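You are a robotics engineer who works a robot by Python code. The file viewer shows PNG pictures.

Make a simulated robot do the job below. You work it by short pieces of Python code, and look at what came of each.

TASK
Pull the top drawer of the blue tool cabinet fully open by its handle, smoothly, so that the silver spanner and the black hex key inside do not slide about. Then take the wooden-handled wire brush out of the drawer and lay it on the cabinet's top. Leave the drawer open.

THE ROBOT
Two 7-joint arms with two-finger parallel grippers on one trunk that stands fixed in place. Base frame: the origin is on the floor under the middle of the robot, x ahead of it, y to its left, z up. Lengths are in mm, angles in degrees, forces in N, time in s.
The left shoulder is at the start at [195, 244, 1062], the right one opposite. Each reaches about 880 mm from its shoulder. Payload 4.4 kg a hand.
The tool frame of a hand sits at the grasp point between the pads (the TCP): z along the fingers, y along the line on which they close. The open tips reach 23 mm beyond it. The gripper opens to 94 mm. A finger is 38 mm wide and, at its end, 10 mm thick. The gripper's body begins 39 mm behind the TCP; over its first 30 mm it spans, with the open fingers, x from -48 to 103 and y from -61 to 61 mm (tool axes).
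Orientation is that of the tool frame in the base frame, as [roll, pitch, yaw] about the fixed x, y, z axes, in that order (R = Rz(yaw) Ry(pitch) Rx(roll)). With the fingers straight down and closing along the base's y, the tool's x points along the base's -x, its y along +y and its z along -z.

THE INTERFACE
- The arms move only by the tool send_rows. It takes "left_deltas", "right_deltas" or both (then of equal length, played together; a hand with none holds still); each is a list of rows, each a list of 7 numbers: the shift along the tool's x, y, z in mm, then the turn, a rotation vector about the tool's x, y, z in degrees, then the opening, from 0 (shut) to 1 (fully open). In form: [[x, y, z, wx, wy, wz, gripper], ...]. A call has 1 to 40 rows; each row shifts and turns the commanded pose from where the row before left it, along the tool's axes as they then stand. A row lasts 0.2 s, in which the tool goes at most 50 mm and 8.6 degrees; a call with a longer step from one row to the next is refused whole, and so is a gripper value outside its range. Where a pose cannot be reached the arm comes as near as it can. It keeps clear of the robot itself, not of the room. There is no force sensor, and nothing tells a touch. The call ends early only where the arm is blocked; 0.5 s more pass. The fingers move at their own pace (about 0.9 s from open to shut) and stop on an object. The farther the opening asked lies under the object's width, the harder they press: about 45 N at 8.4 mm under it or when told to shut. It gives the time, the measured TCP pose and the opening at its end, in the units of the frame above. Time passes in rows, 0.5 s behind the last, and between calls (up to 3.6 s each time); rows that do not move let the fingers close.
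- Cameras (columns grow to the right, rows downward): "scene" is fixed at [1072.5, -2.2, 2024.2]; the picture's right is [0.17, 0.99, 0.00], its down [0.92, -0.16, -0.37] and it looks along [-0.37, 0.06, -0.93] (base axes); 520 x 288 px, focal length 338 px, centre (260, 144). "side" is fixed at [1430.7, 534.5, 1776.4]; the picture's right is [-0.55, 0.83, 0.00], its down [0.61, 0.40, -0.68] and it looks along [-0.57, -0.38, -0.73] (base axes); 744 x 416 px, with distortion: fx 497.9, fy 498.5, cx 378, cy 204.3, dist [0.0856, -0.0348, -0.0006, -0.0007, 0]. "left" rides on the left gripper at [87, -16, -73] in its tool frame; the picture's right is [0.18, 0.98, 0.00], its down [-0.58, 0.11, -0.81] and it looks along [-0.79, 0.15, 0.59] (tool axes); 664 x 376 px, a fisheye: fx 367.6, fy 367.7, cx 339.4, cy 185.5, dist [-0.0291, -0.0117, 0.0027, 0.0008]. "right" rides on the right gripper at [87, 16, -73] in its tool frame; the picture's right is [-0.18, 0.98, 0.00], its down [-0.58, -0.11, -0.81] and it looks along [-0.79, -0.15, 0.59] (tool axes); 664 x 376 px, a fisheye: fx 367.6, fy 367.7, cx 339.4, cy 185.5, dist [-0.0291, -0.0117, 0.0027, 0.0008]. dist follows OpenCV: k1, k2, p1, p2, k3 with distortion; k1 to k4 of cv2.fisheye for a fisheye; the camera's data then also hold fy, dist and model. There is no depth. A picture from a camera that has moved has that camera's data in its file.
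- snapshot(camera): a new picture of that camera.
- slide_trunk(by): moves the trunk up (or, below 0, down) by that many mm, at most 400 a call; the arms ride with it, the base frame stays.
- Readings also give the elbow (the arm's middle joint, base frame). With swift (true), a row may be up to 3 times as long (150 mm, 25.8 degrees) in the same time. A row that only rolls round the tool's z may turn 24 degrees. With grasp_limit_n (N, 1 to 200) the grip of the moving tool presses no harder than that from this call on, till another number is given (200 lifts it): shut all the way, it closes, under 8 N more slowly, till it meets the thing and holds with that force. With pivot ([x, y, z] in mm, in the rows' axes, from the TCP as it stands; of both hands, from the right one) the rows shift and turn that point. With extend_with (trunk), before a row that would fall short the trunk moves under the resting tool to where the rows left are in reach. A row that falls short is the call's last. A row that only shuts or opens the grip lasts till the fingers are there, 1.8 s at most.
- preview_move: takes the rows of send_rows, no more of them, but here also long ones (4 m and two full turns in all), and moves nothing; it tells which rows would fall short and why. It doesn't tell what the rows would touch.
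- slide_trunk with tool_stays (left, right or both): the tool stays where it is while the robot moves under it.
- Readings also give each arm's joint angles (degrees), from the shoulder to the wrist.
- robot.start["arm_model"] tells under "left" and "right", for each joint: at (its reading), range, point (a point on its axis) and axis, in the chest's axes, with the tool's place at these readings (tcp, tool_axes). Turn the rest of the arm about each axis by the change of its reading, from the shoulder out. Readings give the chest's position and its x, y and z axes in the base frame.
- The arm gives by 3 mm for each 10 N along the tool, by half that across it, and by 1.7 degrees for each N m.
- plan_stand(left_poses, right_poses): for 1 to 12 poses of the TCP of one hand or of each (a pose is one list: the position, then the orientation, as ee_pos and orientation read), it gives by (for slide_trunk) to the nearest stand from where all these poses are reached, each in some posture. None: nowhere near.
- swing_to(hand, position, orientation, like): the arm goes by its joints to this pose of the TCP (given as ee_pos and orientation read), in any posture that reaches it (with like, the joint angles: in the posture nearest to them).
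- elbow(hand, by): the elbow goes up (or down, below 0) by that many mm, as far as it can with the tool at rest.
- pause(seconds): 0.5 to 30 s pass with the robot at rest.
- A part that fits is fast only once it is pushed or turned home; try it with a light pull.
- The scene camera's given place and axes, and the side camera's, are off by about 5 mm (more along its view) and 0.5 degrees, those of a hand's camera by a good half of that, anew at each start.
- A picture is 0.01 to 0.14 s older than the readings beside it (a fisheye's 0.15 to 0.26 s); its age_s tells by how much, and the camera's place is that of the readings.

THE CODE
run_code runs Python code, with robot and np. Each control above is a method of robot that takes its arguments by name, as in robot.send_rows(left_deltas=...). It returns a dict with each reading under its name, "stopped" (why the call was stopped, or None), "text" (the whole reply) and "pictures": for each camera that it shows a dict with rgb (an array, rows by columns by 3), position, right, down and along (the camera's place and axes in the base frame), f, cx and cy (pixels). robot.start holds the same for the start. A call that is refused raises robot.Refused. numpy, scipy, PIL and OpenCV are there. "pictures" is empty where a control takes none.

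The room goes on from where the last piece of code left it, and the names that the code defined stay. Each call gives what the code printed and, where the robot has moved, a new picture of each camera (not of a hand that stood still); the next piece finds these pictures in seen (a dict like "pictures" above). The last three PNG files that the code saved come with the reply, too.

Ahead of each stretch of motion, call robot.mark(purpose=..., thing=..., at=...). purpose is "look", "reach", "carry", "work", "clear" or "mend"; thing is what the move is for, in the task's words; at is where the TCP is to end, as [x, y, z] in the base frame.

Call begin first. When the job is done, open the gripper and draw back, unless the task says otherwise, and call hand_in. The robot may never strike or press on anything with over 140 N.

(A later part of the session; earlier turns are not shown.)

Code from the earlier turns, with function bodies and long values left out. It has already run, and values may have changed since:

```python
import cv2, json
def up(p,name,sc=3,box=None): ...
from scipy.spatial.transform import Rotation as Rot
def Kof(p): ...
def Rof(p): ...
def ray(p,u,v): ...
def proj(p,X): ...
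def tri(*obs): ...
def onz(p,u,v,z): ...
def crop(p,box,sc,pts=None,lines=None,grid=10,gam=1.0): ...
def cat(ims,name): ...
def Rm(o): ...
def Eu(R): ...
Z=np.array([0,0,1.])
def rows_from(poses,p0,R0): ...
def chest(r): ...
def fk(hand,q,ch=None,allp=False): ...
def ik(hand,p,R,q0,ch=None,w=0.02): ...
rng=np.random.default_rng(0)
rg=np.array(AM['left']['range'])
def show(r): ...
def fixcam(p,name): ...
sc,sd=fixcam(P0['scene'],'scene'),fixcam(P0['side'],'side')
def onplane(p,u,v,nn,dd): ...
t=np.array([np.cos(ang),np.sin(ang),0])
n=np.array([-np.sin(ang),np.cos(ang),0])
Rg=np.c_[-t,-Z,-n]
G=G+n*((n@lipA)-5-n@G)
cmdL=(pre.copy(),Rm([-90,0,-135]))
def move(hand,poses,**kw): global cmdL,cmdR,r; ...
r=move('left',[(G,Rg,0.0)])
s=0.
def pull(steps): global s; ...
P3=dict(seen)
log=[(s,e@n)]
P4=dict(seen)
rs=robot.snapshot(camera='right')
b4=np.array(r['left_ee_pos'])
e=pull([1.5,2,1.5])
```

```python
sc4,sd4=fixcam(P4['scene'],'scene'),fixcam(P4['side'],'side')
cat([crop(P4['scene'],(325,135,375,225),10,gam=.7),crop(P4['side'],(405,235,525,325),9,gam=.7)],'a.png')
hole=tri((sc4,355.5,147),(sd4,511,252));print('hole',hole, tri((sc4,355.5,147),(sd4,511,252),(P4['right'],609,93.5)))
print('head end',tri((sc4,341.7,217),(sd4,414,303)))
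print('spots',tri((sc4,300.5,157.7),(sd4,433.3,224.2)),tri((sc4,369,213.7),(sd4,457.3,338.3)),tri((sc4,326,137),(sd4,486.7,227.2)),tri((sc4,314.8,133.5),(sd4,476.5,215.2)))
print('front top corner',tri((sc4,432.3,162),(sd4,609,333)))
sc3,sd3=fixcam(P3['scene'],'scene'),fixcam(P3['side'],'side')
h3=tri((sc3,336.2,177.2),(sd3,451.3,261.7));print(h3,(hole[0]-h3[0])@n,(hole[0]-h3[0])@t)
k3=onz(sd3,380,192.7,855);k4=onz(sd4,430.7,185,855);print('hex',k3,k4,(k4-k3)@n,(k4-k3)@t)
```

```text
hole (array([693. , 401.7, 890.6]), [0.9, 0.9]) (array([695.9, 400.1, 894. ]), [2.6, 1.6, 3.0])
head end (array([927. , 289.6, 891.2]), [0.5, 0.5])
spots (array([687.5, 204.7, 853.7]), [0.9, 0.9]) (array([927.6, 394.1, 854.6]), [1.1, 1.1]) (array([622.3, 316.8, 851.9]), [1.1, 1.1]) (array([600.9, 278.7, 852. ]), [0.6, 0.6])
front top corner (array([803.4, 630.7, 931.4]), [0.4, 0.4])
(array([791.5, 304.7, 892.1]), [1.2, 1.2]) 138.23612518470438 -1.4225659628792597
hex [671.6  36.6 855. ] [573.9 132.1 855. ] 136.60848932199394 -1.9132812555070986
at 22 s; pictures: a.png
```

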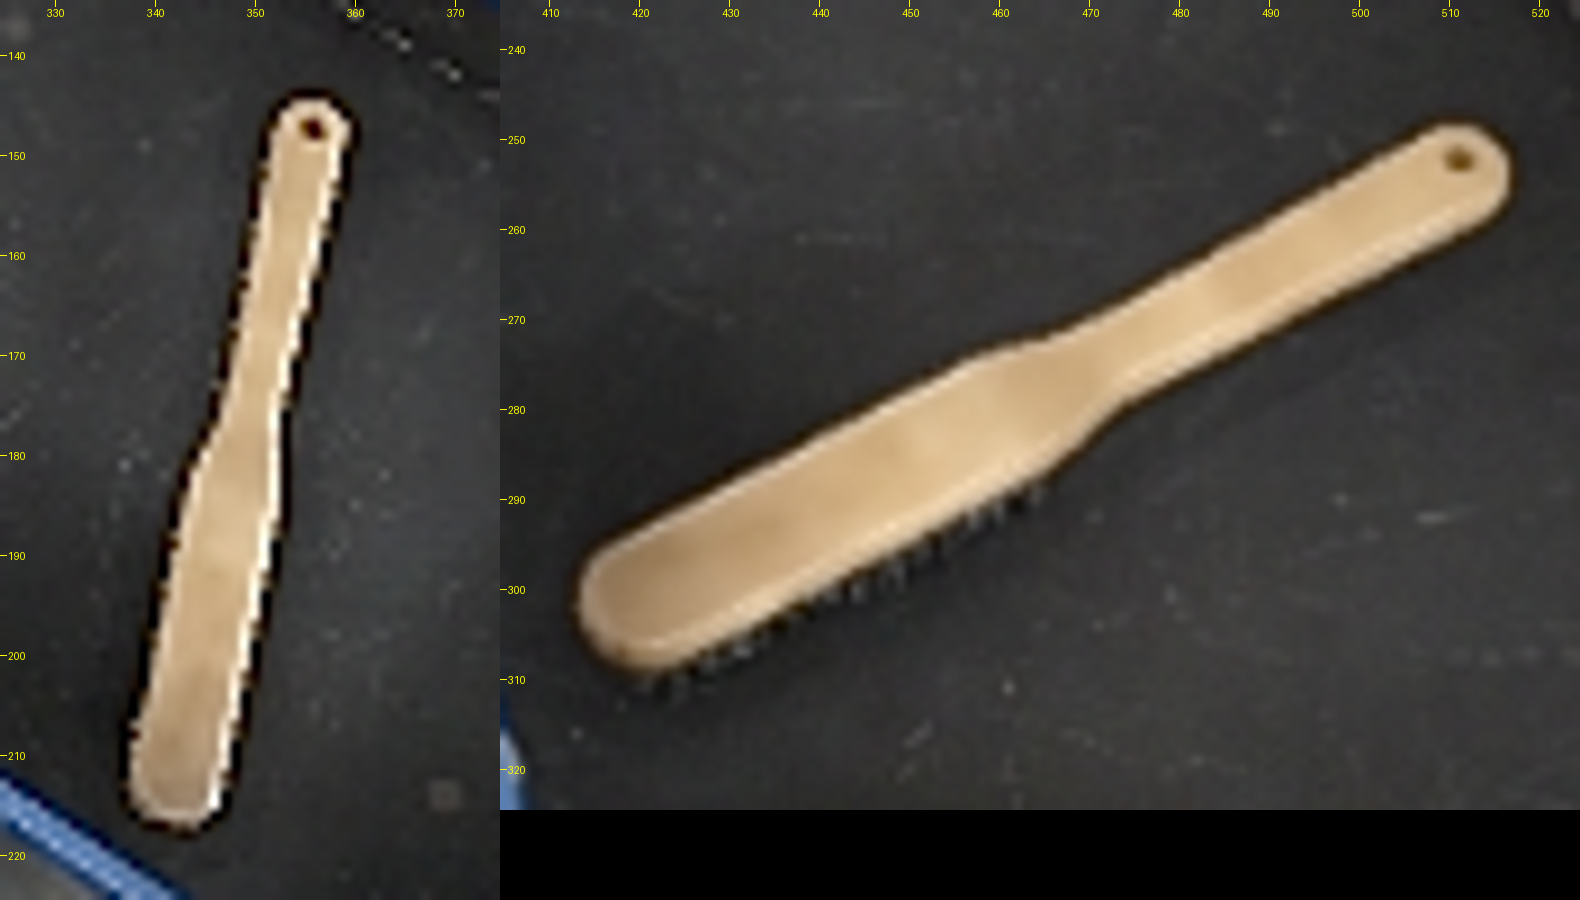

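```python
def brush_outline(p,z,box):
    im=np.asarray(p['rgb']).astype(float)
    k=6
    big=cv2.resize(im[box[1]:box[3],box[0]:box[2]],None,fx=k,fy=k,interpolation=cv2.INTER_CUBIC)
    m=((big[...,0]>110)&(big[...,0]-big[...,2]>15)).astype(np.uint8)
    m=cv2.morphologyEx(m,cv2.MORPH_CLOSE,np.ones((9,9),np.uint8))
    cs,_=cv2.findContours(m,cv2.RETR_EXTERNAL,cv2.CHAIN_APPROX_NONE);c=max(cs,key=cv2.contourArea)[::3,0]
    uv=(c+.5)/k-.5+np.array(box[:2])
    return np.array([onz(p,u,v,z) for u,v in uv])
for p,box in((sc4,(325,135,375,225)),(sd4,(405,235,525,325))):
    O=brush_outline(p,887,box);c=O.mean(0);w,V=np.linalg.eigh(np.cov(O[:,:2].T));a=np.r_[V[:,1]*np.sign(V[0,1]),0];b=np.cross(Z,a)
    x=(O-c)@a;y=(O-c)@b;print(np.degrees(np.arctan2(a[1],a[0])),'len',x.max()-x.min(),'end',c+a*x.min())
    for d in range(20,270,15):
        k=abs(x-x.min()-d)<4;print(d,round(y[k].max()-y[k].min(),1),c+a*(x.min()+d)+b*(y[k].max()+y[k].min())/2)
cat([crop(P4['side'],(160,138,200,178),14,gam=.7),crop(P4['side'],(325,118,365,158),14,gam=.7)],'a.png')
```

```text
-26.16332288588004 len 269.37333116092964 end [681.95 409.17 887.  ]
20 25.3 [699.69 399.92 887.  ]
35 24.5 [713.32 393.66 887.  ]
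50 23.6 [726.72 386.91 887.  ]
65 23.6 [740.36 380.66 887.  ]
80 23.1 [753.81 374.01 887.  ]
95 22.5 [767.22 367.28 887.  ]
110 20.9 [780.79 360.9  887.  ]
125 20.8 [794.04 353.85 887.  ]
140 27.5 [807.37 346.96 887.  ]
155 32.2 [821.02 340.72 887.  ]
170 31.8 [834.31 333.77 887.  ]
185 31.8 [847.81 327.22 887.  ]
200 30.9 [861.26 320.58 887.  ]
215 30.9 [875.01 314.56 887.  ]
230 30.5 [888.66 308.31 887.  ]
245 32.1 [901.79 301.04 887.  ]
260 29.2 [915.22 294.35 887.  ]
-25.287675094224344 len 269.3913472859842 end [683.2  408.05 887.  ]
20 26.7 [701.53 400.03 887.  ]
35 26.0 [715.08 393.59 887.  ]
50 25.7 [728.71 387.33 887.  ]
65 24.9 [742.18 380.71 887.  ]
80 24.4 [755.8  374.43 887.  ]
95 24.0 [769.43 368.16 887.  ]
110 22.9 [783.   361.79 887.  ]
125 23.8 [796.26 354.74 887.  ]
140 30.4 [809.78 348.23 887.  ]
155 34.0 [823.43 342.01 887.  ]
170 34.4 [837.02 335.66 887.  ]
185 33.9 [850.51 329.11 887.  ]
200 34.0 [864.06 322.67 887.  ]
215 33.9 [877.53 316.05 887.  ]
230 33.2 [890.99 309.43 887.  ]
245 33.6 [904.56 303.06 887.  ]
260 30.8 [917.99 296.35 887.  ]
at 22 s; pictures: a.png
```

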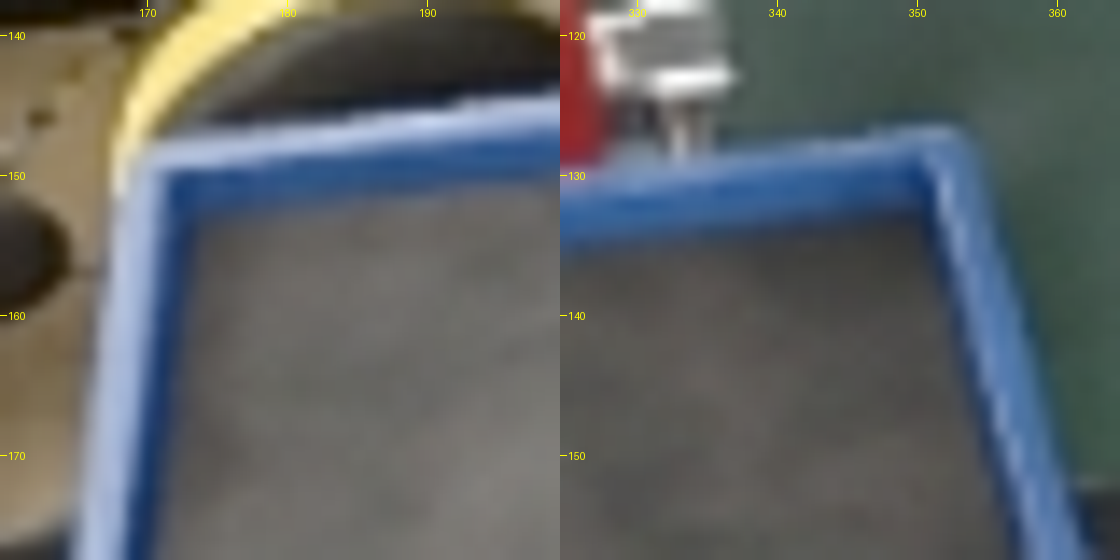

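```python
from scipy.interpolate import PchipInterpolator, CubicSpline
from scipy.spatial.transform import Slerp
def Rdown(axis_deg,tilt):
    a=np.radians(axis_deg);f=np.array([np.cos(a),np.sin(a),0]);y=np.cross(Z,f);th=np.radians(tilt)
    z=-Z*np.cos(th)+f*np.sin(th);return np.c_[np.cross(y,z),y,z]
def sm(x): x=np.clip(x,0,1);return x*x*(3-2*x)
def bez(Ps,u):
    Ps=[np.array(p,float) for p in Ps]
    while len(Ps)>1: Ps=[a*(1-u)+b*u for a,b in zip(Ps,Ps[1:])]
    return Ps[0]
def sl(Ra,Rb,u): return Slerp([0,1],Rot.from_matrix([Ra,Rb]))(float(np.clip(u,0,1))).as_matrix()
BG=np.array([777.5,363.5,890.]);RB=Rdown(-25.7,15)
print(Eu(RB),Rot.from_matrix(Rg.T@RB).magnitude()*57.3)
preB=BG+Z*95-np.array([np.cos(np.radians(-25.7)),np.sin(np.radians(-25.7)),0])*15
E=G+n*378
N=20
path=[]
for i in range(1,N+1):
    u=sm(i/N)*.6+.4*i/N
    p=bez([E,E+n*150,E+n*110+Z*190,E-n*60+Z*200+t*20,preB+Z*70,preB],u)
    path.append((p,sl(Rg,RB,sm((u-.13)/.8)*.5+.5*np.clip((u-.13)/.8,0,1)),0.6))
def handpts():
    P=[[x,y,z] for x in(-19,19) for y in(-42,-28,28,42) for z in(23,0,-20)]
    P+=[[x,y,z] for x in(-48,0,50,103) for y in(-61,0,61) for z in(-39,-69)]
    P+=[[x,y,z] for x in(-65,65) for y in(-65,65) for z in(-120,-170,-220)]
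    return np.array(P,float)
HP=handpts()
def boxd(X,lo,hi):
    c=np.c_[X@t,X@n,X[:,2]];d=np.maximum(np.maximum(lo-c,c-hi),0);return np.linalg.norm(d,axis=1).min()
for p,R,g in path:
    X=p+HP@R.T
    print(p.round(0),R[:,2],'front',boxd(X,np.array([370,-135,840]),np.array([1030,-112,932])).round(0),'handle',boxd(X,np.array([370,-112,904]),np.array([1030,-76,930])).round(0),'cab',boxd(X,np.array([360,-950,0]),np.array([1045,-488,975])).round(0))
rows=rows_from(path,E,Rg);print(np.max([np.linalg.norm(x[:3]) for x in rows]),np.max([np.linalg.norm(x[3:6]) for x in rows]))
PL=t*620+n*-605+Z*997;RP=Rdown(10,15);print(PL)
ext=[(BG,RB,.6),(BG+Z*170,RB,0),(PL+Z*50,RP,0),(PL,RP,0),(PL+Z*100,RP,.5)]
print(robot.preview_move(left_deltas=rows_from([(E,Rg,.6)]+path+ext,*cmdL))['text'])
```

```text
[180.   15.  154.3] 102.54963346259584
[546. 447. 917.] [ 0.71 -0.71  0.  ] front 21.0 handle 15.0 cab 397.0
[532. 461. 922.] [ 0.71 -0.71  0.  ] front 40.0 handle 11.0 cab 416.0
[519. 474. 931.] [ 0.71 -0.71  0.  ] front 59.0 handle 23.0 cab 435.0
[509. 485. 945.] [ 0.7  -0.71 -0.01] front 74.0 handle 38.0 cab 450.0
[503. 492. 964.] [ 0.68 -0.73 -0.06] front 84.0 handle 48.0 cab 457.0
[504. 494. 986.] [ 0.65 -0.75 -0.13] front 88.0 handle 53.0 cab 456.0
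[ 511.  490. 1009.] [ 0.61 -0.77 -0.22] front 89.0 handle 59.0 cab 448.0
[ 526.  482. 1031.] [ 0.56 -0.77 -0.33] front 89.0 handle 65.0 cab 432.0
[ 547.  470. 1049.] [ 0.5  -0.74 -0.44] front 89.0 handle 72.0 cab 408.0
[ 573.  455. 1062.] [ 0.44 -0.7  -0.56] front 87.0 handle 81.0 cab 379.0
[ 603.  438. 1069.] [ 0.39 -0.63 -0.67] front 88.0 handle 90.0 cab 347.0
[ 635.  422. 1070.] [ 0.34 -0.54 -0.77] front 92.0 handle 96.0 cab 312.0
[ 666.  407. 1066.] [ 0.3  -0.44 -0.84] front 95.0 handle 105.0 cab 278.0
[ 695.  395. 1057.] [ 0.27 -0.35 -0.9 ] front 101.0 handle 109.0 cab 247.0
[ 719.  385. 1045.] [ 0.25 -0.26 -0.93] front 106.0 handle 108.0 cab 221.0
[ 738.  378. 1031.] [ 0.24 -0.19 -0.95] front 101.0 handle 104.0 cab 201.0
[ 752.  374. 1017.] [ 0.24 -0.14 -0.96] front 93.0 handle 100.0 cab 187.0
[ 759.  371. 1004.] [ 0.23 -0.11 -0.97] front 85.0 handle 93.0 cab 179.0
[763. 370. 993.] [ 0.23 -0.11 -0.97] front 74.0 handle 85.0 cab 172.0
[764. 370. 985.] [ 0.23 -0.11 -0.97] front 66.0 handle 78.0 cab 168.0
35.696494164583505 10.376512247279656
[866.23   8.34 997.  ]
left hand would fall short: row 24, 25, 26 (row 24: joint 2 at its end (1 is at the shoulder); short by 225.0 mm and 22.0 degrees; another posture of the arm reaches the last pose; with extend_with the robot looks for a place from which the rows are in reach)
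at 22 s; pictures: scene, side
```

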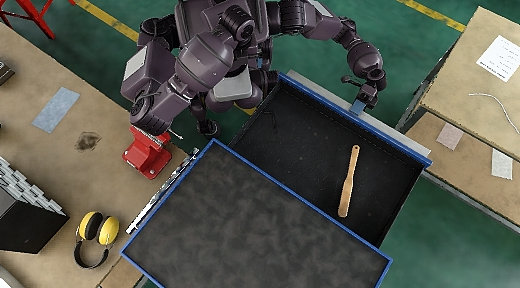

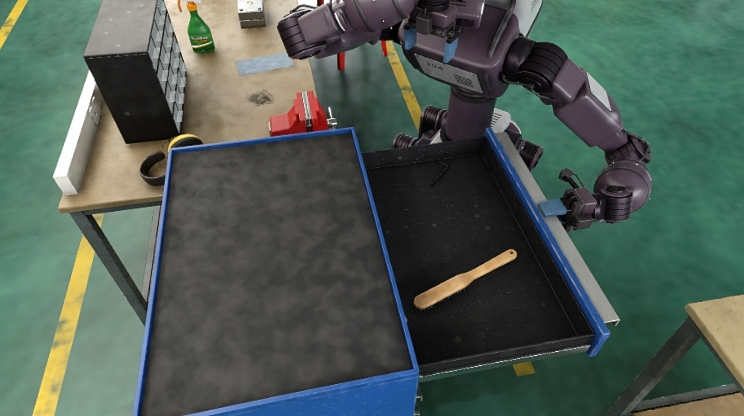

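```python
CH=chest(r);np.set_printoptions(precision=1)
qn=np.array(r['left_joint angles']);print(qn,fk('left',qn)[0],r['left_ee_pos'])
sols=[]
for k in range(30):
    q,e=ik('left',preB,RB,rng.uniform(rg[:,0],rg[:,1]))
    if e<1 and q[5]<0: sols.append(q)
sols.sort(key=lambda q:q[0])
for q in sols:
    out=[];qq=q
    for p,R in ((BG,RB),(BG+Z*170,RB),((BG+PL)/2+Z*110,sl(RB,RP,.5)),(PL+Z*50,RP),(PL,RP)):
        qq,e=ik('left',p,R,qq);out.append(round(e))
    print(q,fk('left',q,allp=True)[2][3],out,qq,fk('left',qq,allp=True)[2][3])
```

```text
[  7.6  45.1  40.  120.9 127.7 -48.3  26.1] [559.2 433.1 916.3] [558.8, 432.4, 916.5]
[-18.7 131.7  48.3  90.2 116.7 -60.3   0.5] [ 410.3  511.5 1215.4] [0, 0, 27, 176, 177] [-43.6 147.   90.   97.3  89.7 -64.1  70.3] [ 497.3  440.2 1169.2]
[-11.5 134.6  37.5  90.6 122.2 -56.5  -2. ] [ 410.9  498.6 1235.3] [0, 0, 27, 176, 177] [-43.5 147.   90.   97.3  89.7 -64.1  70.3] [ 497.3  440.2 1169.2]
[  0.3 147.   13.1  91.2 144.2 -45.7 -14.9] [ 417.8  441.  1291.6] [0, 0, 27, 176, 177] [-43.5 147.   90.   97.3  89.7 -64.1  70.3] [ 497.3  440.2 1169.2]
[  76.4   61.    -0.1   96.9   65.1 -115.     2.9] [473.5 495.8 929.3] [0, 0, 0, 0, 0] [ 113.8   28.2  -37.9   66.    49.1 -108.7   56.8] [ 608.9  233.5 1013. ]
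[  76.4   61.    -0.1   96.9   65.1 -115.     2.9] [473.5 495.8 929.3] [0, 0, 0, 0, 0] [ 113.8   28.2  -37.9   66.    49.1 -108.7   56.8] [ 608.9  233.5 1013. ]
[  76.4   61.    -0.1   96.9   65.1 -115.     2.9] [473.5 495.8 929.3] [0, 0, 0, 0, 0] [ 113.8   28.2  -37.9   66.    49.1 -108.7   56.8] [ 608.9  233.5 1013. ]
[  76.4   61.    -0.1   96.9   65.1 -115.     2.9] [473.5 495.8 929.3] [0, 0, 0, 0, 0] [ 113.8   28.2  -37.9   66.    49.1 -108.7   56.8] [ 608.9  233.5 1013. ]
[  76.5   64.5   -3.6   96.9   68.9 -111.5    4.5] [466.9 508.7 944.8] [0, 0, 0, 0, 0] [ 113.8   28.2  -37.9   66.    49.1 -108.7   56.8] [ 608.9  233.5 1013. ]
[110.8  92.  -66.4  98.5  97.  -77.1   8.6] [ 422.7  555.7 1124.4] [0, 0, 0, 0, 0] [129.9  39.2 -74.8  66.6  81.3 -89.4  65.8] [ 608.4  269.9 1117.9]
[121.5  93.  -80.1  98.7  99.5 -73.5   8.1] [ 420.6  552.7 1145. ] [0, 0, 0, 0, 0] [135.1  40.1 -85.   66.6  89.  -83.8  66.3] [ 604.   268.6 1146.7]
at 22 s; pictures: none, as the robot has not moved
```

```python
def clear(q):
    T,Rt,pts=fk('left',q,allp=True);X=T+HP@Rt.T
    fa=np.linspace(pts[3],pts[5],8)
    lo,hi=np.array([370,-135,840]),np.array([1030,-76,932])
    return T.round(0),'z',Rt[:,2],'hand',boxd(X,lo,hi).round(0),'fore',boxd(fa,lo,hi).round(0),'elb',pts[3].round(0)
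qb,_=ik('left',E+n*55+Z*10,Rg,qn);print(qb)
qb2,_=ik('left',E+n*50+Z*100,Rg,qb);print(qb2)
qt,_=ik('left',preB,RB,[92,85,-42,98,90,-86,8]);print(qt)
for qa in (qb,qb2):
    print('--')
    for a in np.linspace(0,1,11): print(*clear(qa+(qt-qa)*a))
def sim(path,q):
    qs=[]
    for p,R,g in path:
        q,e=ik('left',p,R,q);qs.append(q);
    return qs
print('rows')
for q in sim(path,qn): print(q)
```

```text
[  3.   42.8  48.2 119.4 132.7 -55.9  24.2]
[  1.4  51.2  56.6 123.1 135.4 -51.6  35.5]
[ 92.3  87.  -40.9  97.8  90.7 -85.9   9.1]
--
[519. 474. 926.] z [ 0.7 -0.7 -0. ] hand 23.0 fore 208.0 elb [ 81. 515. 825.]
[565. 426. 916.] z [ 0.6 -0.8 -0. ] hand 0.0 fore 139.0 elb [142. 528. 816.]
[602. 379. 911.] z [ 0.4 -0.9 -0.1] hand 0.0 fore 73.0 elb [202. 538. 819.]
[633. 337. 909.] z [ 0.3 -0.9 -0.2] hand 0.0 fore 18.0 elb [258. 544. 831.]
[657. 304. 909.] z [ 0.2 -0.9 -0.4] hand 0.0 fore 19.0 elb [309. 548. 853.]
[679. 282. 910.] z [ 0.2 -0.8 -0.5] hand 0.0 fore 29.0 elb [352. 550. 882.]
[699. 274. 915.] z [ 0.1 -0.8 -0.6] hand 26.0 fore 45.0 elb [387. 551. 917.]
[719. 279. 923.] z [ 0.1 -0.6 -0.8] hand 40.0 fore 74.0 elb [412. 552. 956.]
[737. 297. 937.] z [ 0.1 -0.5 -0.9] hand 41.0 fore 103.0 elb [428. 553. 997.]
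[753. 328. 958.] z [ 0.2 -0.3 -0.9] hand 45.0 fore 138.0 elb [ 434.  554. 1037.]
[764. 370. 985.] z [ 0.2 -0.1 -1. ] hand 66.0 fore 174.0 elb [ 430.  557. 1075.]
--
[ 522.  470. 1016.] z [ 0.7 -0.7 -0. ] hand 46.0 fore 220.0 elb [ 96. 552. 869.]
[564. 432. 996.] z [ 0.6 -0.8 -0.1] hand 20.0 fore 162.0 elb [152. 560. 858.]
[600. 391. 981.] z [ 0.5 -0.9 -0.1] hand 0.0 fore 110.0 elb [207. 565. 857.]
[631. 353. 969.] z [ 0.4 -0.9 -0.2] hand 0.0 fore 81.0 elb [259. 567. 866.]
[657. 321. 960.] z [ 0.3 -0.9 -0.4] hand 0.0 fore 70.0 elb [306. 567. 883.]
[679. 298. 953.] z [ 0.2 -0.8 -0.5] hand 4.0 fore 68.0 elb [347. 565. 907.]
[699. 287. 949.] z [ 0.2 -0.7 -0.6] hand 21.0 fore 76.0 elb [380. 562. 937.]
[719. 289. 949.] z [ 0.2 -0.6 -0.8] hand 32.0 fore 96.0 elb [405. 560. 970.]
[737. 304. 954.] z [ 0.2 -0.5 -0.9] hand 41.0 fore 117.0 elb [ 422.  558. 1006.]
[753. 332. 966.] z [ 0.2 -0.3 -0.9] hand 46.0 fore 144.0 elb [ 430.  557. 1041.]
[764. 370. 985.] z [ 0.2 -0.1 -1. ] hand 66.0 fore 174.0 elb [ 430.  557. 1075.]
rows
[  5.9  44.2  42.7 120.5 129.3 -50.8  25.2]
[  4.3  43.4  45.5 120.  131.1 -53.4  24.6]
[  2.8  43.2  48.6 119.6 133.  -55.7  24.7]
[  1.5  43.9  51.8 119.4 134.5 -57.6  25.4]
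[  0.3  46.7  55.  119.  135.  -60.4  25.7]
[ -0.6  50.8  58.  118.6 134.7 -62.9  26.1]
[ -1.1  56.2  60.3 117.9 133.7 -65.4  26.4]
[ -1.   62.8  61.6 116.8 131.9 -67.8  26.2]
[ -0.5  70.4  61.6 115.2 129.5 -70.   25.4]
[  0.3  78.9  60.1 112.9 127.  -71.7  23.5]
[  0.8  87.8  57.3 110.  124.7 -72.4  20.4]
[  0.5  97.1  53.8 106.6 123.1 -71.9  16.4]
[ -1.2 106.2  50.8 102.9 122.2 -70.3  12. ]
[ -4.  114.3  48.7  99.2 121.5 -68.4   7.9]
[ -7.1 120.9  47.5  96.  120.6 -66.6   4.6]
[ -9.9 125.9  46.6  93.4 119.6 -65.    2.3]
[-12.2 129.4  45.9  91.6 118.6 -63.6   0.8]
[-14.1 131.4  45.5  90.6 118.1 -62.    0.1]
[-15.6 132.2  45.3  90.2 118.3 -60.4  -0.2]
[-16.5 132.4  45.1  90.3 118.2 -59.3  -0.2]
at 22 s; pictures: none, as the robot has not moved
```

```python
def mkpath(h,d0,N=24,side=0,pw=1):
    path=[]
    for i in range(1,N+1):
        u=sm(i/N)*.5+.5*i/N
        p=bez([E,E+n*140,E+n*80+Z*h*.9,E-n*130+Z*h+t*side,preB+Z*(h-110)+t*side,preB],u)
        w=np.clip((u-d0)/(1-d0),0,1)
        path.append((p,sl(Rg,RB,(sm(w)*.4+.6*w)**pw),0.6))
    return path
for h,d0,side in ((190,.3,0),(190,.45,0),(190,.55,0),(170,.45,0),(190,.45,50)):
    pa=mkpath(h,d0,side=side);qs=sim(pa,qn)
    cl=[clear(q) for q in qs]
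    print(h,d0,side,qs[-1],'hand',min(c[4] for c in cl[3:]),'fore',min(c[6] for c in cl),'q5max',max(q[4] for q in qs).round(0),'q6',min(q[5] for q in qs).round(0),cl[-1][-1])
    rows=rows_from(pa,E,Rg);print('   ',np.max([np.linalg.norm(x[:3]) for x in rows]).round(1),np.max([np.linalg.norm(x[3:6]) for x in rows]).round(1),robot.preview_move(left_deltas=rows_from([(E,Rg,.6)]+pa+ext,*cmdL))['text'])
```

```text
190 0.3 0 [ -8.2 136.6  32.   90.7 125.8 -54.3  -3.8] hand 24.0 fore 168.0 q5max 135.0 q6 -59.0 [ 412.  490. 1247.]
    28.3 8.9 left hand would fall short: row 28, 29, 30 (row 28: joint 2 at its end (1 is at the shoulder); short by 225.0 mm and 22.0 degrees; another posture of the arm reaches the last pose; with extend_with the robot looks for a place from which the rows are in reach)
190 0.45 0 [ 85.8  83.1 -30.3  97.5  86.7 -91.2   9. ] hand 24.0 fore 157.0 q5max 135.0 q6 -91.0 [ 436.  553. 1047.]
    28.3 10.9 left hand would fall short: row 28, 29, 30 (row 28: joint 2 at its end (1 is at the shoulder); short by 225.0 mm and 22.0 degrees; another posture of the arm reaches the last pose; with extend_with the robot looks for a place from which the rows are in reach)
190 0.55 0 [ 85.9  83.2 -30.5  97.5  86.8 -91.    9. ] hand 24.0 fore 157.0 q5max 135.0 q6 -91.0 [ 436.  553. 1048.]
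    28.3 12.7 every row is in reach
170 0.45 0 [ 85.6  82.9 -29.9  97.4  86.6 -91.4   9. ] hand 24.0 fore 156.0 q5max 135.0 q6 -91.0 [ 436.  553. 1046.]
    28.1 10.9 left hand would fall short: row 28, 29, 30 (row 28: joint 2 at its end (1 is at the shoulder); short by 225.0 mm and 22.0 degrees; another posture of the arm reaches the last pose; with extend_with the robot looks for a place from which the rows are in reach)
190 0.45 50 [ 85.8  83.1 -30.3  97.5  86.8 -91.1   9. ] hand 24.0 fore 157.0 q5max 136.0 q6 -91.0 [ 436.  553. 1047.]
    29.5 10.9 every row is in reach
at 22 s; pictures: scene, side
```

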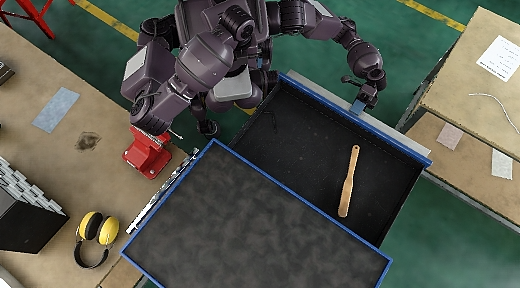

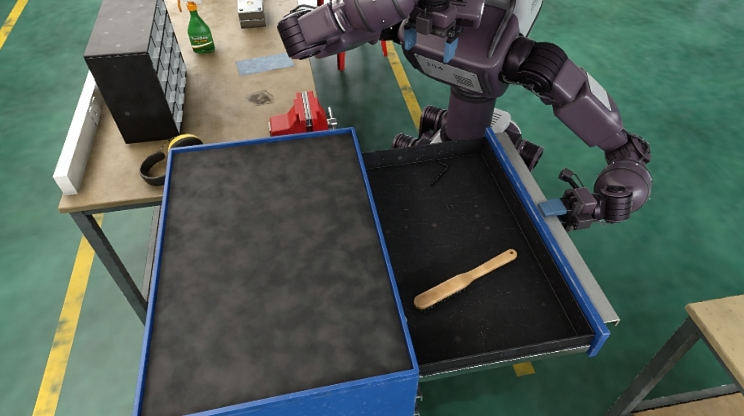

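```python
def resample(fn,dmax,amax,ramp=3):
    us=np.linspace(0,1,301);P=[fn(u) for u in us]
    c=[0]
    for a,b in zip(P,P[1:]):
        c.append(c[-1]+np.hypot(np.linalg.norm(b[0]-a[0])/dmax,np.degrees(Rot.from_matrix(a[1].T@b[1]).magnitude())/amax))
    c=np.array(c);N=int(np.ceil(c[-1]+ramp))
    w=np.array([min(1,(i+1)/(ramp+1),(N-i)/(ramp+1)) for i in range(N)]);w=np.cumsum(w)/w.sum()
    return [fn(u) for u in np.interp(w*c[-1],c,us)]
def fn(u):
    h=180;side=50;d0=.52
    p=bez([E,E+n*160,E+n*80+Z*h*.9,E-n*130+Z*h+t*side,preB+Z*(h-110)+t*side,preB],u)
    w=np.clip((u-d0)/(1-d0),0,1)
    return (p,sl(Rg,RB,sm(w)*.5+.5*w),0.6)
pa=resample(fn,32,8.2,ramp=2);print(len(pa))
for q in sim(pa,qn): print(q.round(0),*clear(q))
rows=rows_from(pa,E,Rg);print(np.max([np.linalg.norm(x[:3]) for x in rows]).round(1),np.max([np.linalg.norm(x[3:6]) for x in rows]).round(1),robot.preview_move(left_deltas=rows_from([(E,Rg,.6)]+pa+ext,*cmdL))['text'])
```

```text
25
[  6.  45.  42. 121. 129. -50.  26.] [550. 442. 917.] z [ 0.7 -0.7 -0. ] hand 0.0 fore 163.0 elb [105. 520. 820.]
[  5.  44.  45. 120. 131. -53.  25.] [536. 456. 919.] z [ 0.7 -0.7 -0. ] hand 0.0 fore 183.0 elb [ 93. 517. 821.]
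[  3.  43.  49. 119. 133. -56.  24.] [516. 477. 931.] z [ 0.7 -0.7 -0. ] hand 27.0 fore 212.0 elb [ 80. 516. 828.]
[  1.  45.  53. 119. 135. -57.  27.] [508. 489. 957.] z [ 0.7 -0.7 -0. ] hand 42.0 fore 228.0 elb [ 77. 525. 840.]
[  2.  48.  55. 120. 136. -55.  30.] [518. 487. 985.] z [ 0.7 -0.7 -0. ] hand 35.0 fore 225.0 elb [ 88. 540. 854.]
[  3.  52.  54. 120. 135. -52.  34.] [ 537.  478. 1008.] z [ 0.7 -0.7 -0. ] hand 37.0 fore 213.0 elb [107. 555. 868.]
[  5.  57.  53. 120. 135. -48.  36.] [ 560.  467. 1026.] z [ 0.7 -0.7 -0. ] hand 52.0 fore 198.0 elb [130. 569. 882.]
[  7.  61.  50. 119. 134. -45.  38.] [ 585.  455. 1039.] z [ 0.7 -0.7 -0. ] hand 52.0 fore 183.0 elb [154. 581. 896.]
[ 10.  65.  46. 118. 133. -41.  40.] [ 612.  443. 1049.] z [ 0.7 -0.7 -0. ] hand 56.0 fore 168.0 elb [180. 590. 911.]
[ 13.  70.  43. 115. 132. -42.  39.] [ 634.  434. 1054.] z [ 0.7 -0.7 -0. ] hand 58.0 fore 163.0 elb [206. 599. 930.]
[ 16.  74.  40. 112. 132. -44.  37.] [ 653.  426. 1057.] z [ 0.7 -0.7 -0.1] hand 58.0 fore 164.0 elb [229. 605. 951.]
[ 20.  78.  36. 109. 132. -47.  34.] [ 669.  420. 1058.] z [ 0.6 -0.8 -0.2] hand 58.0 fore 169.0 elb [250. 608. 973.]
[ 23.  83.  31. 106. 132. -49.  31.] [ 685.  415. 1057.] z [ 0.6 -0.8 -0.3] hand 57.0 fore 176.0 elb [269. 610. 996.]
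[ 27.  87.  26. 103. 132. -52.  27.] [ 698.  410. 1056.] z [ 0.5 -0.8 -0.4] hand 57.0 fore 182.0 elb [ 287.  610. 1021.]
[ 33.  92.  19. 101. 132. -54.  23.] [ 711.  405. 1054.] z [ 0.5 -0.7 -0.5] hand 57.0 fore 190.0 elb [ 304.  607. 1046.]
[ 42.  95.   9.  98. 130. -57.  21.] [ 723.  401. 1051.] z [ 0.5 -0.7 -0.5] hand 58.0 fore 198.0 elb [ 322.  603. 1065.]
[ 53.  94.  -1.  97. 125. -62.  20.] [ 734.  398. 1047.] z [ 0.4 -0.7 -0.6] hand 59.0 fore 199.0 elb [ 342.  597. 1066.]
[ 63.  92.  -8.  95. 119. -68.  19.] [ 744.  395. 1043.] z [ 0.4 -0.6 -0.7] hand 61.0 fore 196.0 elb [ 363.  590. 1061.]
[ 70.  90. -14.  94. 112. -74.  18.] [ 752.  391. 1037.] z [ 0.3 -0.5 -0.8] hand 64.0 fore 191.0 elb [ 382.  582. 1057.]
[ 76.  88. -18.  93. 107. -79.  16.] [ 759.  388. 1030.] z [ 0.3 -0.5 -0.8] hand 66.0 fore 185.0 elb [ 399.  574. 1054.]
[ 80.  86. -22.  93. 101. -83.  14.] [ 765.  385. 1022.] z [ 0.3 -0.4 -0.9] hand 69.0 fore 178.0 elb [ 413.  567. 1053.]
[ 83.  85. -25.  93.  96. -87.  12.] [ 769.  382. 1013.] z [ 0.3 -0.3 -0.9] hand 71.0 fore 172.0 elb [ 425.  560. 1051.]
[ 85.  84. -28.  95.  91. -90.  10.] [ 769.  377. 1001.] z [ 0.2 -0.2 -0.9] hand 71.0 fore 166.0 elb [ 433.  555. 1050.]
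[ 86.  83. -30.  96.  88. -91.   9.] [767. 373. 991.] z [ 0.2 -0.1 -1. ] hand 69.0 fore 161.0 elb [ 435.  554. 1049.]
[ 86.  83. -31.  97.  87. -91.   9.] [764. 370. 985.] z [ 0.2 -0.1 -1. ] hand 66.0 fore 158.0 elb [ 436.  553. 1048.]
30.9 7.5 every row is in reach
at 22 s; pictures: scene, side
```

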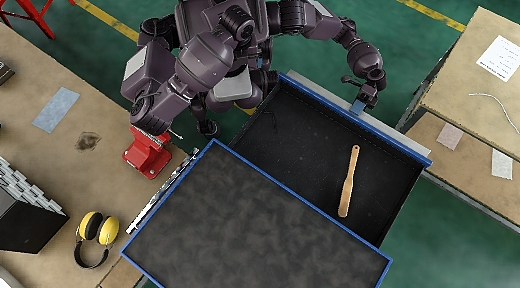

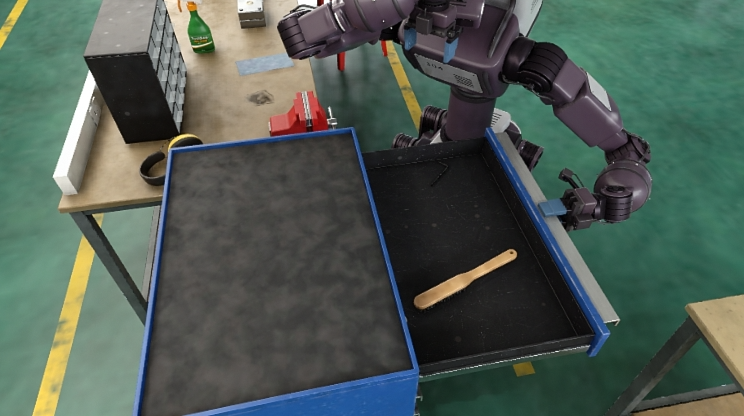

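```python
robot.mark(purpose='clear',thing='handle of the top drawer',at=[float(x) for x in E])
r=move('left',[(G+n*383,Rg,0),(E,Rg,0),(E,Rg,.6)])
if r['left_gripper_width']>45:
    robot.mark(purpose='reach',thing='wooden-handled wire brush',at=[float(x) for x in BG])
    r=move('left',pa)
```

```text
stopped None t 22.9 [558.7, 434.6, 915.2] [-89.8, 0.0, -135.2] 56.7 err [ 1.  -0.  -1.1] [7.7, 45.2, 39.9, 120.8, 127.5, -48.4, 26.2] [112.7, 523.7, 815.0]
stopped None t 28.3 [762.5, 369.0, 984.0] [179.9, 15.1, 154.3] 56.7 err [-1.5 -1.  -1. ] [87.5, 83.7, -32.8, 97.5, 87.4, -90.1, 9.3] [435.6, 554.1, 1050.9]
at 28 s; pictures: scene, left, side
```

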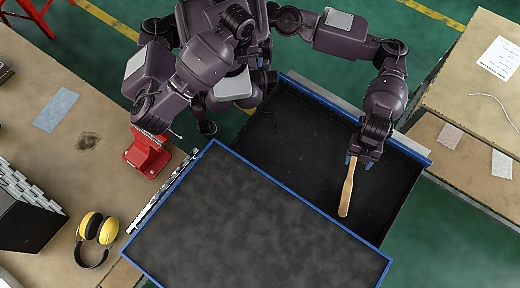

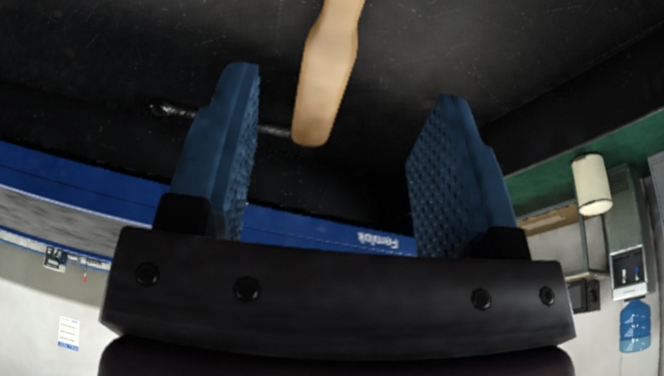

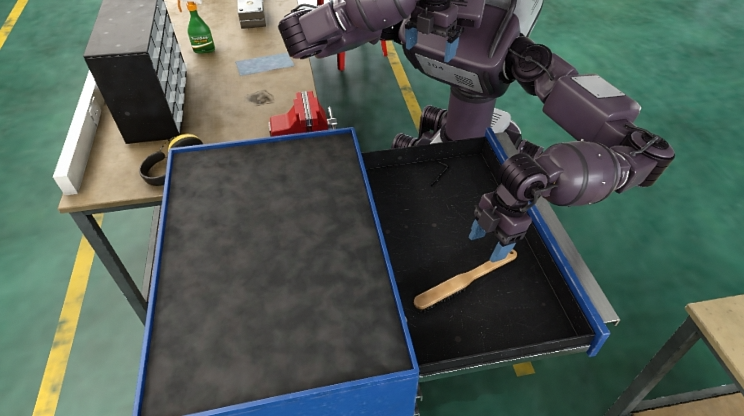

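```python
P5=dict(seen);l5=P5['left']
fa=np.array([np.cos(np.radians(-25.7)),np.sin(np.radians(-25.7)),0]);fb=np.cross(Z,fa)
O=brush_outline(l5,887,(270,0,400,160))
x=(O-BG)@fa;y=(O-BG)@fb
for d in range(10,170,12):
    k=abs(x-d)<4
    if k.sum()>1: print(d+105,round(y[k].max()-y[k].min(),1),round((y[k].max()+y[k].min())/2,1))
print('end',x.max()+105)
print(tri((l5,309,145.5),(sc4,341.7,217),(sd4,414,303)))
Os=brush_outline(sc4,887,(325,135,375,225))
crop(l5,(130,0,480,220),4,pts=Os[::4],gam=.7,grid=20).save('a.png')
```

```text
115 19.7 0.1
127 23.8 -0.4
139 29.0 -0.5
151 30.8 -0.4
163 31.1 -0.5
175 30.9 -0.5
187 30.8 -0.6
199 30.7 -0.7
211 30.6 -0.7
223 30.2 -0.9
235 30.1 -1.0
247 29.4 -1.0
259 27.9 -0.9
271 3.8 2.8
end 267.3075706948293
(array([926.4, 290.5, 888.1]), [1.9, 0.2, 2.0])
at 28 s; pictures: a.png
```

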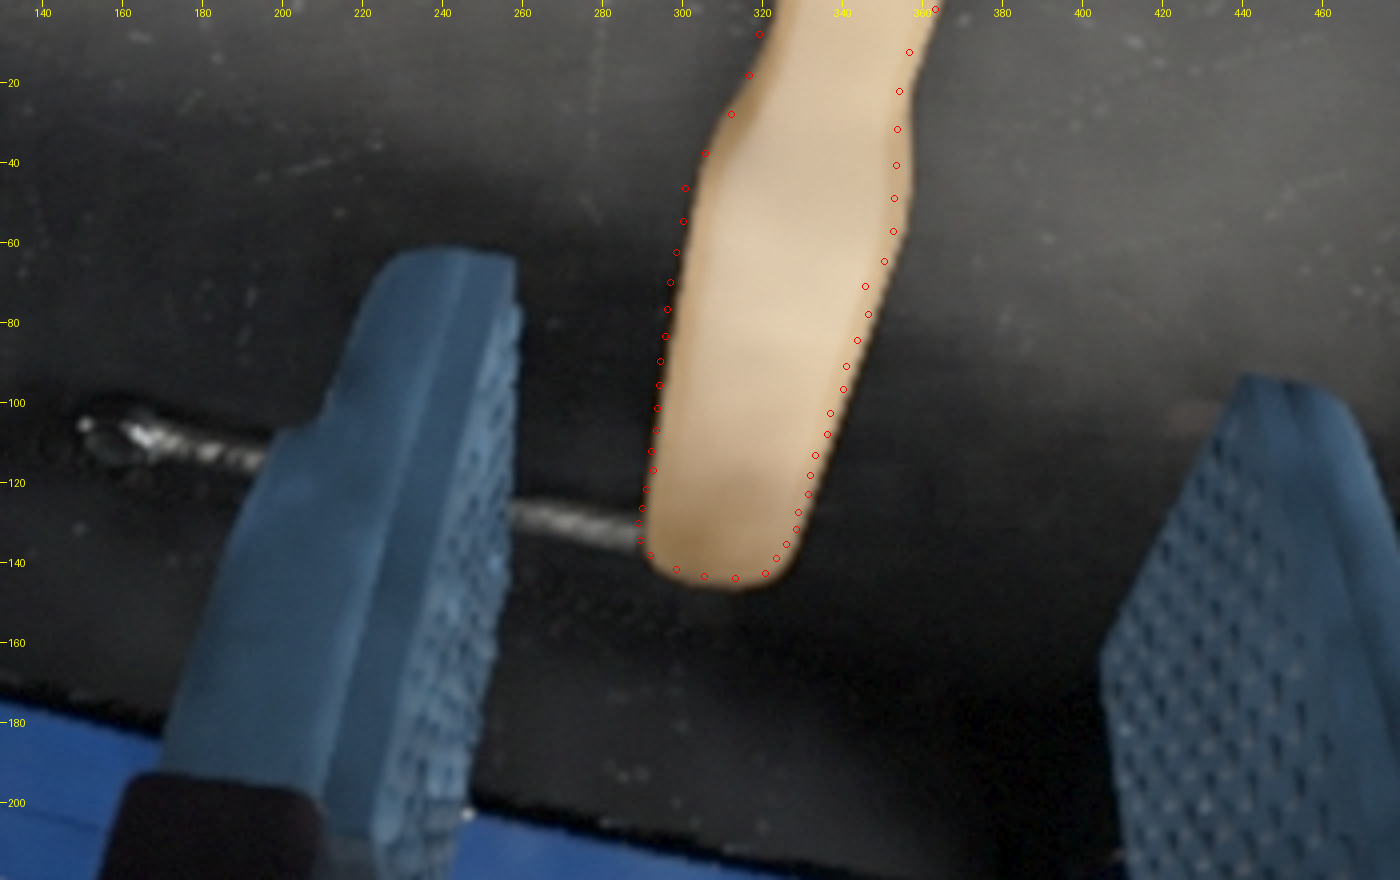

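```python
BG=BG-fa*3+Z*-1
fr=[.12,.34,.58,.79,.93,1]
r=move('left',[(preB+(BG-preB)*a,RB,0.6) for a in fr]+[(BG,RB,0.0)])
```

```text
stopped None t 31.4 [774.7, 363.6, 888.9] [-180.0, 15.1, 154.3] 20.1 err [-0.1 -1.2 -0.1] [81.1, 80.4, -36.6, 96.6, 82.0, -80.9, 8.9] [437.6, 551.1, 1014.5]
at 31 s; pictures: scene, left, side
```

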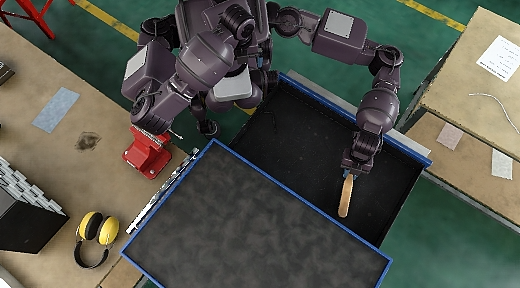

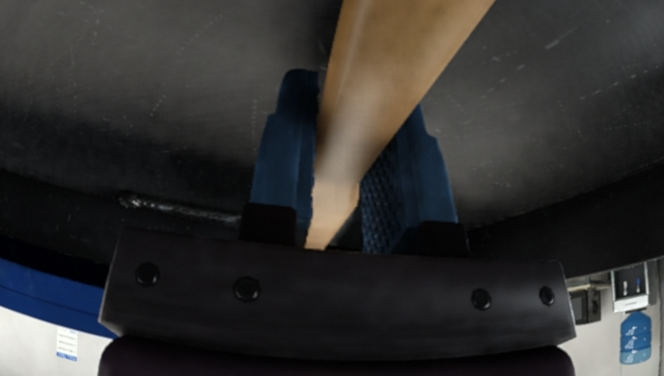

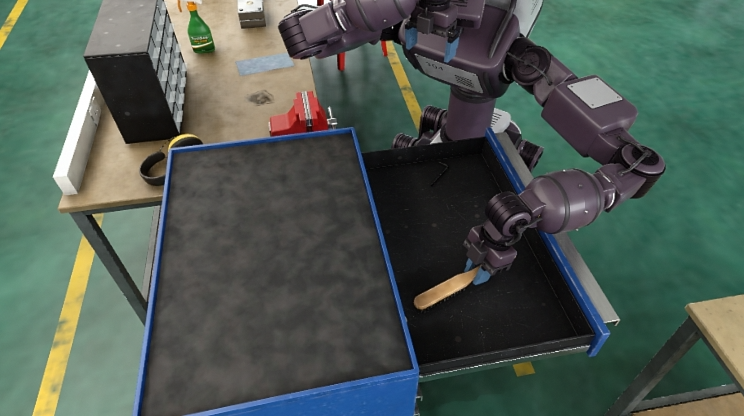

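```python
P6=dict(seen)
PL=t*630+n*-620+Z*995;RP=Rdown(10,15)
pp=PL+Z*25
def fn(u):
    p=bez([BG,BG+Z*170,BG+Z*210+n*15,PL+n*120+t*60+Z*90,pp+Z*50,pp],u)
    w=np.clip((u-.15)/.75,0,1)
    return (p,sl(RB,RP,sm(w)),0.0)
pc=resample(fn,36,7,ramp=3);print(len(pc))
Bp=np.array([BG+fa*d+fb*y+Z*z for d in(-102,0,40,100,168) for y in(-16,16) for z in((-36,4) if d>30 else (-12,4))]);Bt=(Bp-BG)@RB
ds=[]
for p,R,g in pc:
    X=p+Bt@R.T
    ds.append(boxd(X,np.array([360,-950,0]),np.array([1045,-488,975])))
    print(p.round(0),ds[-1].round(0),X[:,2].min().round(0),(X@n).min().round(0),(X@n).max().round(0))
pv=robot.preview_move(left_deltas=rows_from(pc+[(PL,RP,0),(PL+Z*100-Rdown(10,0)[:,0]*-25,RP,.5)],*cmdL))['text'];print(pv)
if 'every row' in pv and min(ds[:-4])>20:
    robot.mark(purpose='carry',thing='wooden-handled wire brush',at=[float(x) for x in PL])
    r=move('left',pc)
```

```text
19
[775. 365. 898.] 36.0 862.0 -452.0 -186.0
[775. 365. 916.] 37.0 880.0 -451.0 -186.0
[775. 364. 943.] 36.0 907.0 -452.0 -186.0
[775. 362. 978.] 34.0 942.0 -454.0 -188.0
[ 777.  353. 1013.] 27.0 977.0 -461.0 -196.0
[ 782.  334. 1040.] 31.0 1004.0 -476.0 -214.0
[ 789.  308. 1057.] 46.0 1021.0 -496.0 -239.0
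[ 797.  281. 1067.] 56.0 1031.0 -518.0 -266.0
[ 806.  252. 1072.] 61.0 1036.0 -540.0 -295.0
[ 815.  222. 1075.] 64.0 1039.0 -562.0 -325.0
[ 824.  192. 1076.] 65.0 1040.0 -584.0 -356.0
[ 833.  162. 1075.] 64.0 1039.0 -606.0 -387.0
[ 843.  132. 1073.] 62.0 1037.0 -629.0 -419.0
[ 853.  102. 1069.] 58.0 1033.0 -651.0 -450.0
[ 862.   71. 1063.] 52.0 1027.0 -674.0 -483.0
[ 872.   40. 1054.] 43.0 1018.0 -698.0 -514.0
[ 880.   18. 1042.] 31.0 1006.0 -717.0 -537.0
[ 883.    6. 1029.] 18.0 993.0 -728.0 -547.0
[ 884.    5. 1020.] 9.0 984.0 -729.0 -549.0
every row is in reach
stopped None t 35.7 [884.9, 5.6, 1018.1] [-179.8, 15.2, -170.0] 20.1 err [ 1.   0.8 -1.9] [125.4, 33.3, -59.2, 58.2, 68.9, -97.4, 58.9] [609.7, 242.4, 1089.7]
at 36 s; pictures: scene, left, side
```

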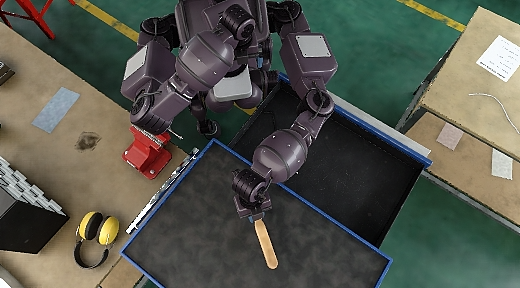

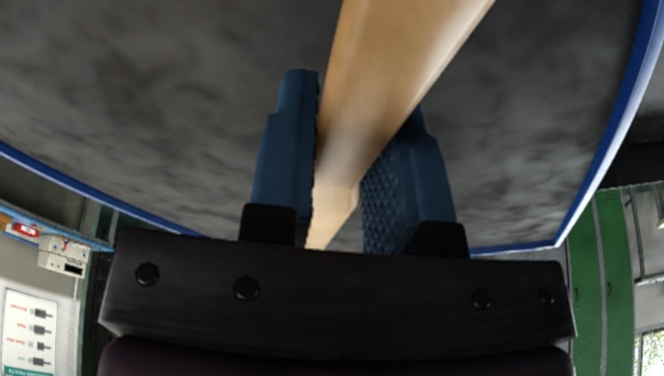

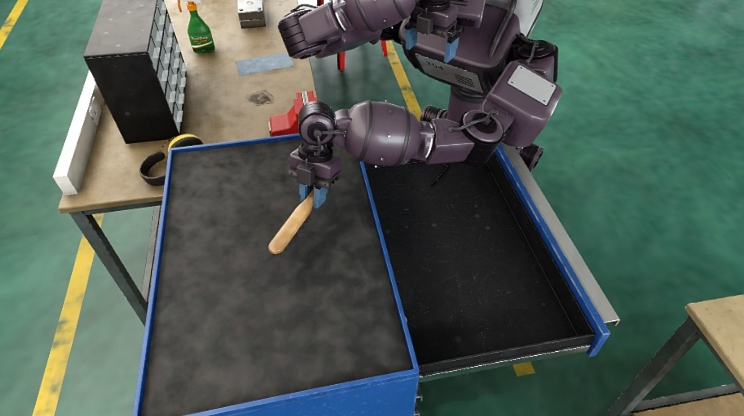

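```python
P7=dict(seen);l7=P7['left']
def samp(p,X):
    uv=proj(p,X.reshape(-1,3)).astype(np.float32).reshape(*X.shape[:2],2)
    g=np.asarray(p['rgb']).astype(np.float32).mean(2)
    return cv2.remap(g,uv[...,0],uv[...,1],cv2.INTER_LINEAR)
def bp(a,s1=1.5,s2=8): return cv2.GaussianBlur(a,(0,0),s1)-cv2.GaussianBlur(a,(0,0),s2)
def sweep(pa_,pb_,tr,nr,zs,st=2.5):
    T,Nn=np.meshgrid(np.arange(*tr,st),np.arange(*nr,st));out=[]
    for z in zs:
        X=T[...,None]*t+Nn[...,None]*n+Z*z
        a,b=bp(samp(pa_,X)),bp(samp(pb_,X));out.append(np.corrcoef(a.ravel(),b.ravel())[0,1])
    i=int(np.argmax(out));return zs[i],round(out[i],2)
zs=np.arange(940,980,.5)
print('mat',sweep(sc,sd,(520,860),(-780,-540),zs),sweep(sc,sd,(560,760),(-740,-560),zs))
print('floor',sweep(sc4,sd4,(480,720),(-400,-180),np.arange(835,875,.5)))
print('hand/side',sweep(l7,sd,(690,800),(-640,-560),zs,1.5),sweep(l7,sd,(520,610),(-760,-680),zs,1.5))
print('hand/scene',sweep(l7,sc,(690,800),(-640,-560),zs,1.5),sweep(l7,sc,(520,610),(-760,-680),zs,1.5))
print('head end',tri((fixcam(P7['scene'],'scene'),273.5,269),(fixcam(P7['side'],'side'),271.5,252.5)))
cat([crop(P7['scene'],(235,200,295,280),9,gam=.7),crop(P7['side'],(255,175,345,265),8,gam=.7)],'a.png')
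```

```text
mat (np.float64(960.5), np.float64(0.61)) (np.float64(960.0), np.float64(0.93))
floor (np.float64(851.5), np.float64(0.83))
hand/side (np.float64(954.0), np.float64(0.37)) (np.float64(979.0), np.float64(0.28))
hand/scene (np.float64(947.5), np.float64(0.39)) (np.float64(958.0), np.float64(0.22))
head end (array([1050. ,   33.7, 1008.1]), [0.8, 0.8])
at 36 s; pictures: a.png
```

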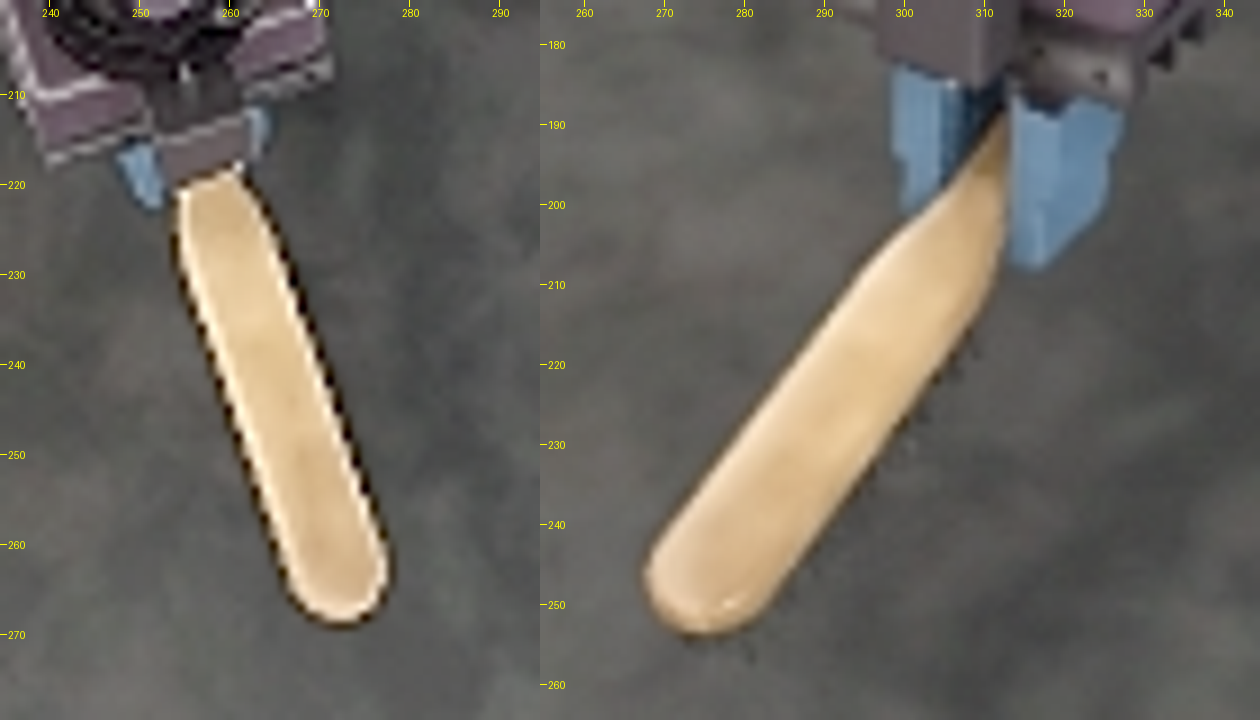

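```python
PL[2]=996.5
r=move('left',[(pp+(PL-pp)*a,RP,0.0) for a in (.2,.5,.75,.9,1)])
P8=dict(seen)
```

```text
stopped None t 36.8 [885.6, 5.1, 998.0] [-179.8, 15.3, -169.9] 20.1 err [1.7 0.3 1.5] [123.6, 33.1, -59.4, 59.0, 67.9, -96.0, 59.5] [612.6, 244.3, 1075.1]
at 37 s; pictures: scene, left, side
```

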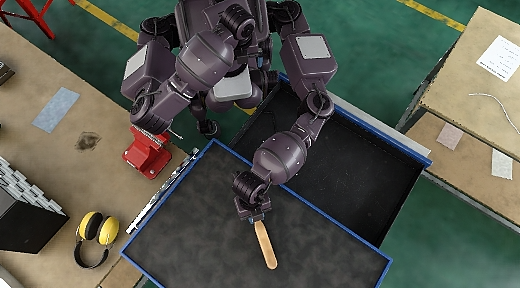

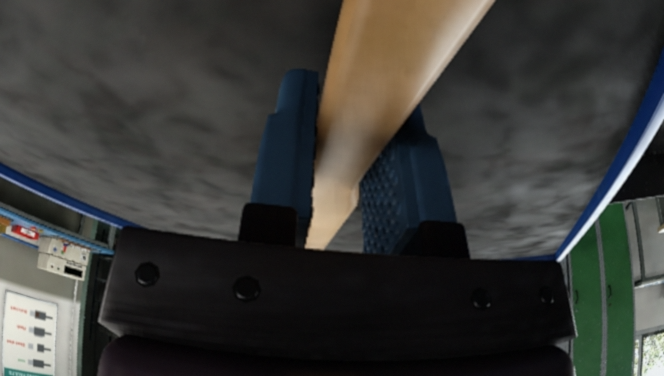

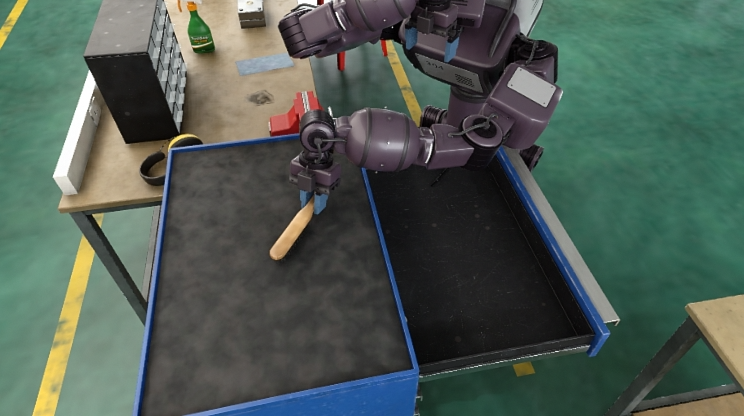

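```python
l8=P8['left']
zs=np.arange(940,980,.5)
print('hand/hand',sweep(l7,l8,(670,740),(-640,-590),zs,1),sweep(l7,l8,(560,620),(-720,-660),zs,1))
print(l7['position'],l8['position'])
cat([crop(P7['side'],(255,175,345,275),8,gam=.7),crop(P8['side'],(255,175,345,275),8,gam=.7)],'a.png')
cat([crop(l7,(270,120,400,260),6,gam=.7),crop(l8,(270,120,400,260),6,gam=.7)],'b.png')
```

```text
hand/hand (np.float64(940.0), np.float64(1.0)) (np.float64(940.0), np.float64(1.0))
[ 786.2  -27.4 1066.7] [ 786.2  -27.4 1066.7]
at 37 s; pictures: a.png, b.png
```

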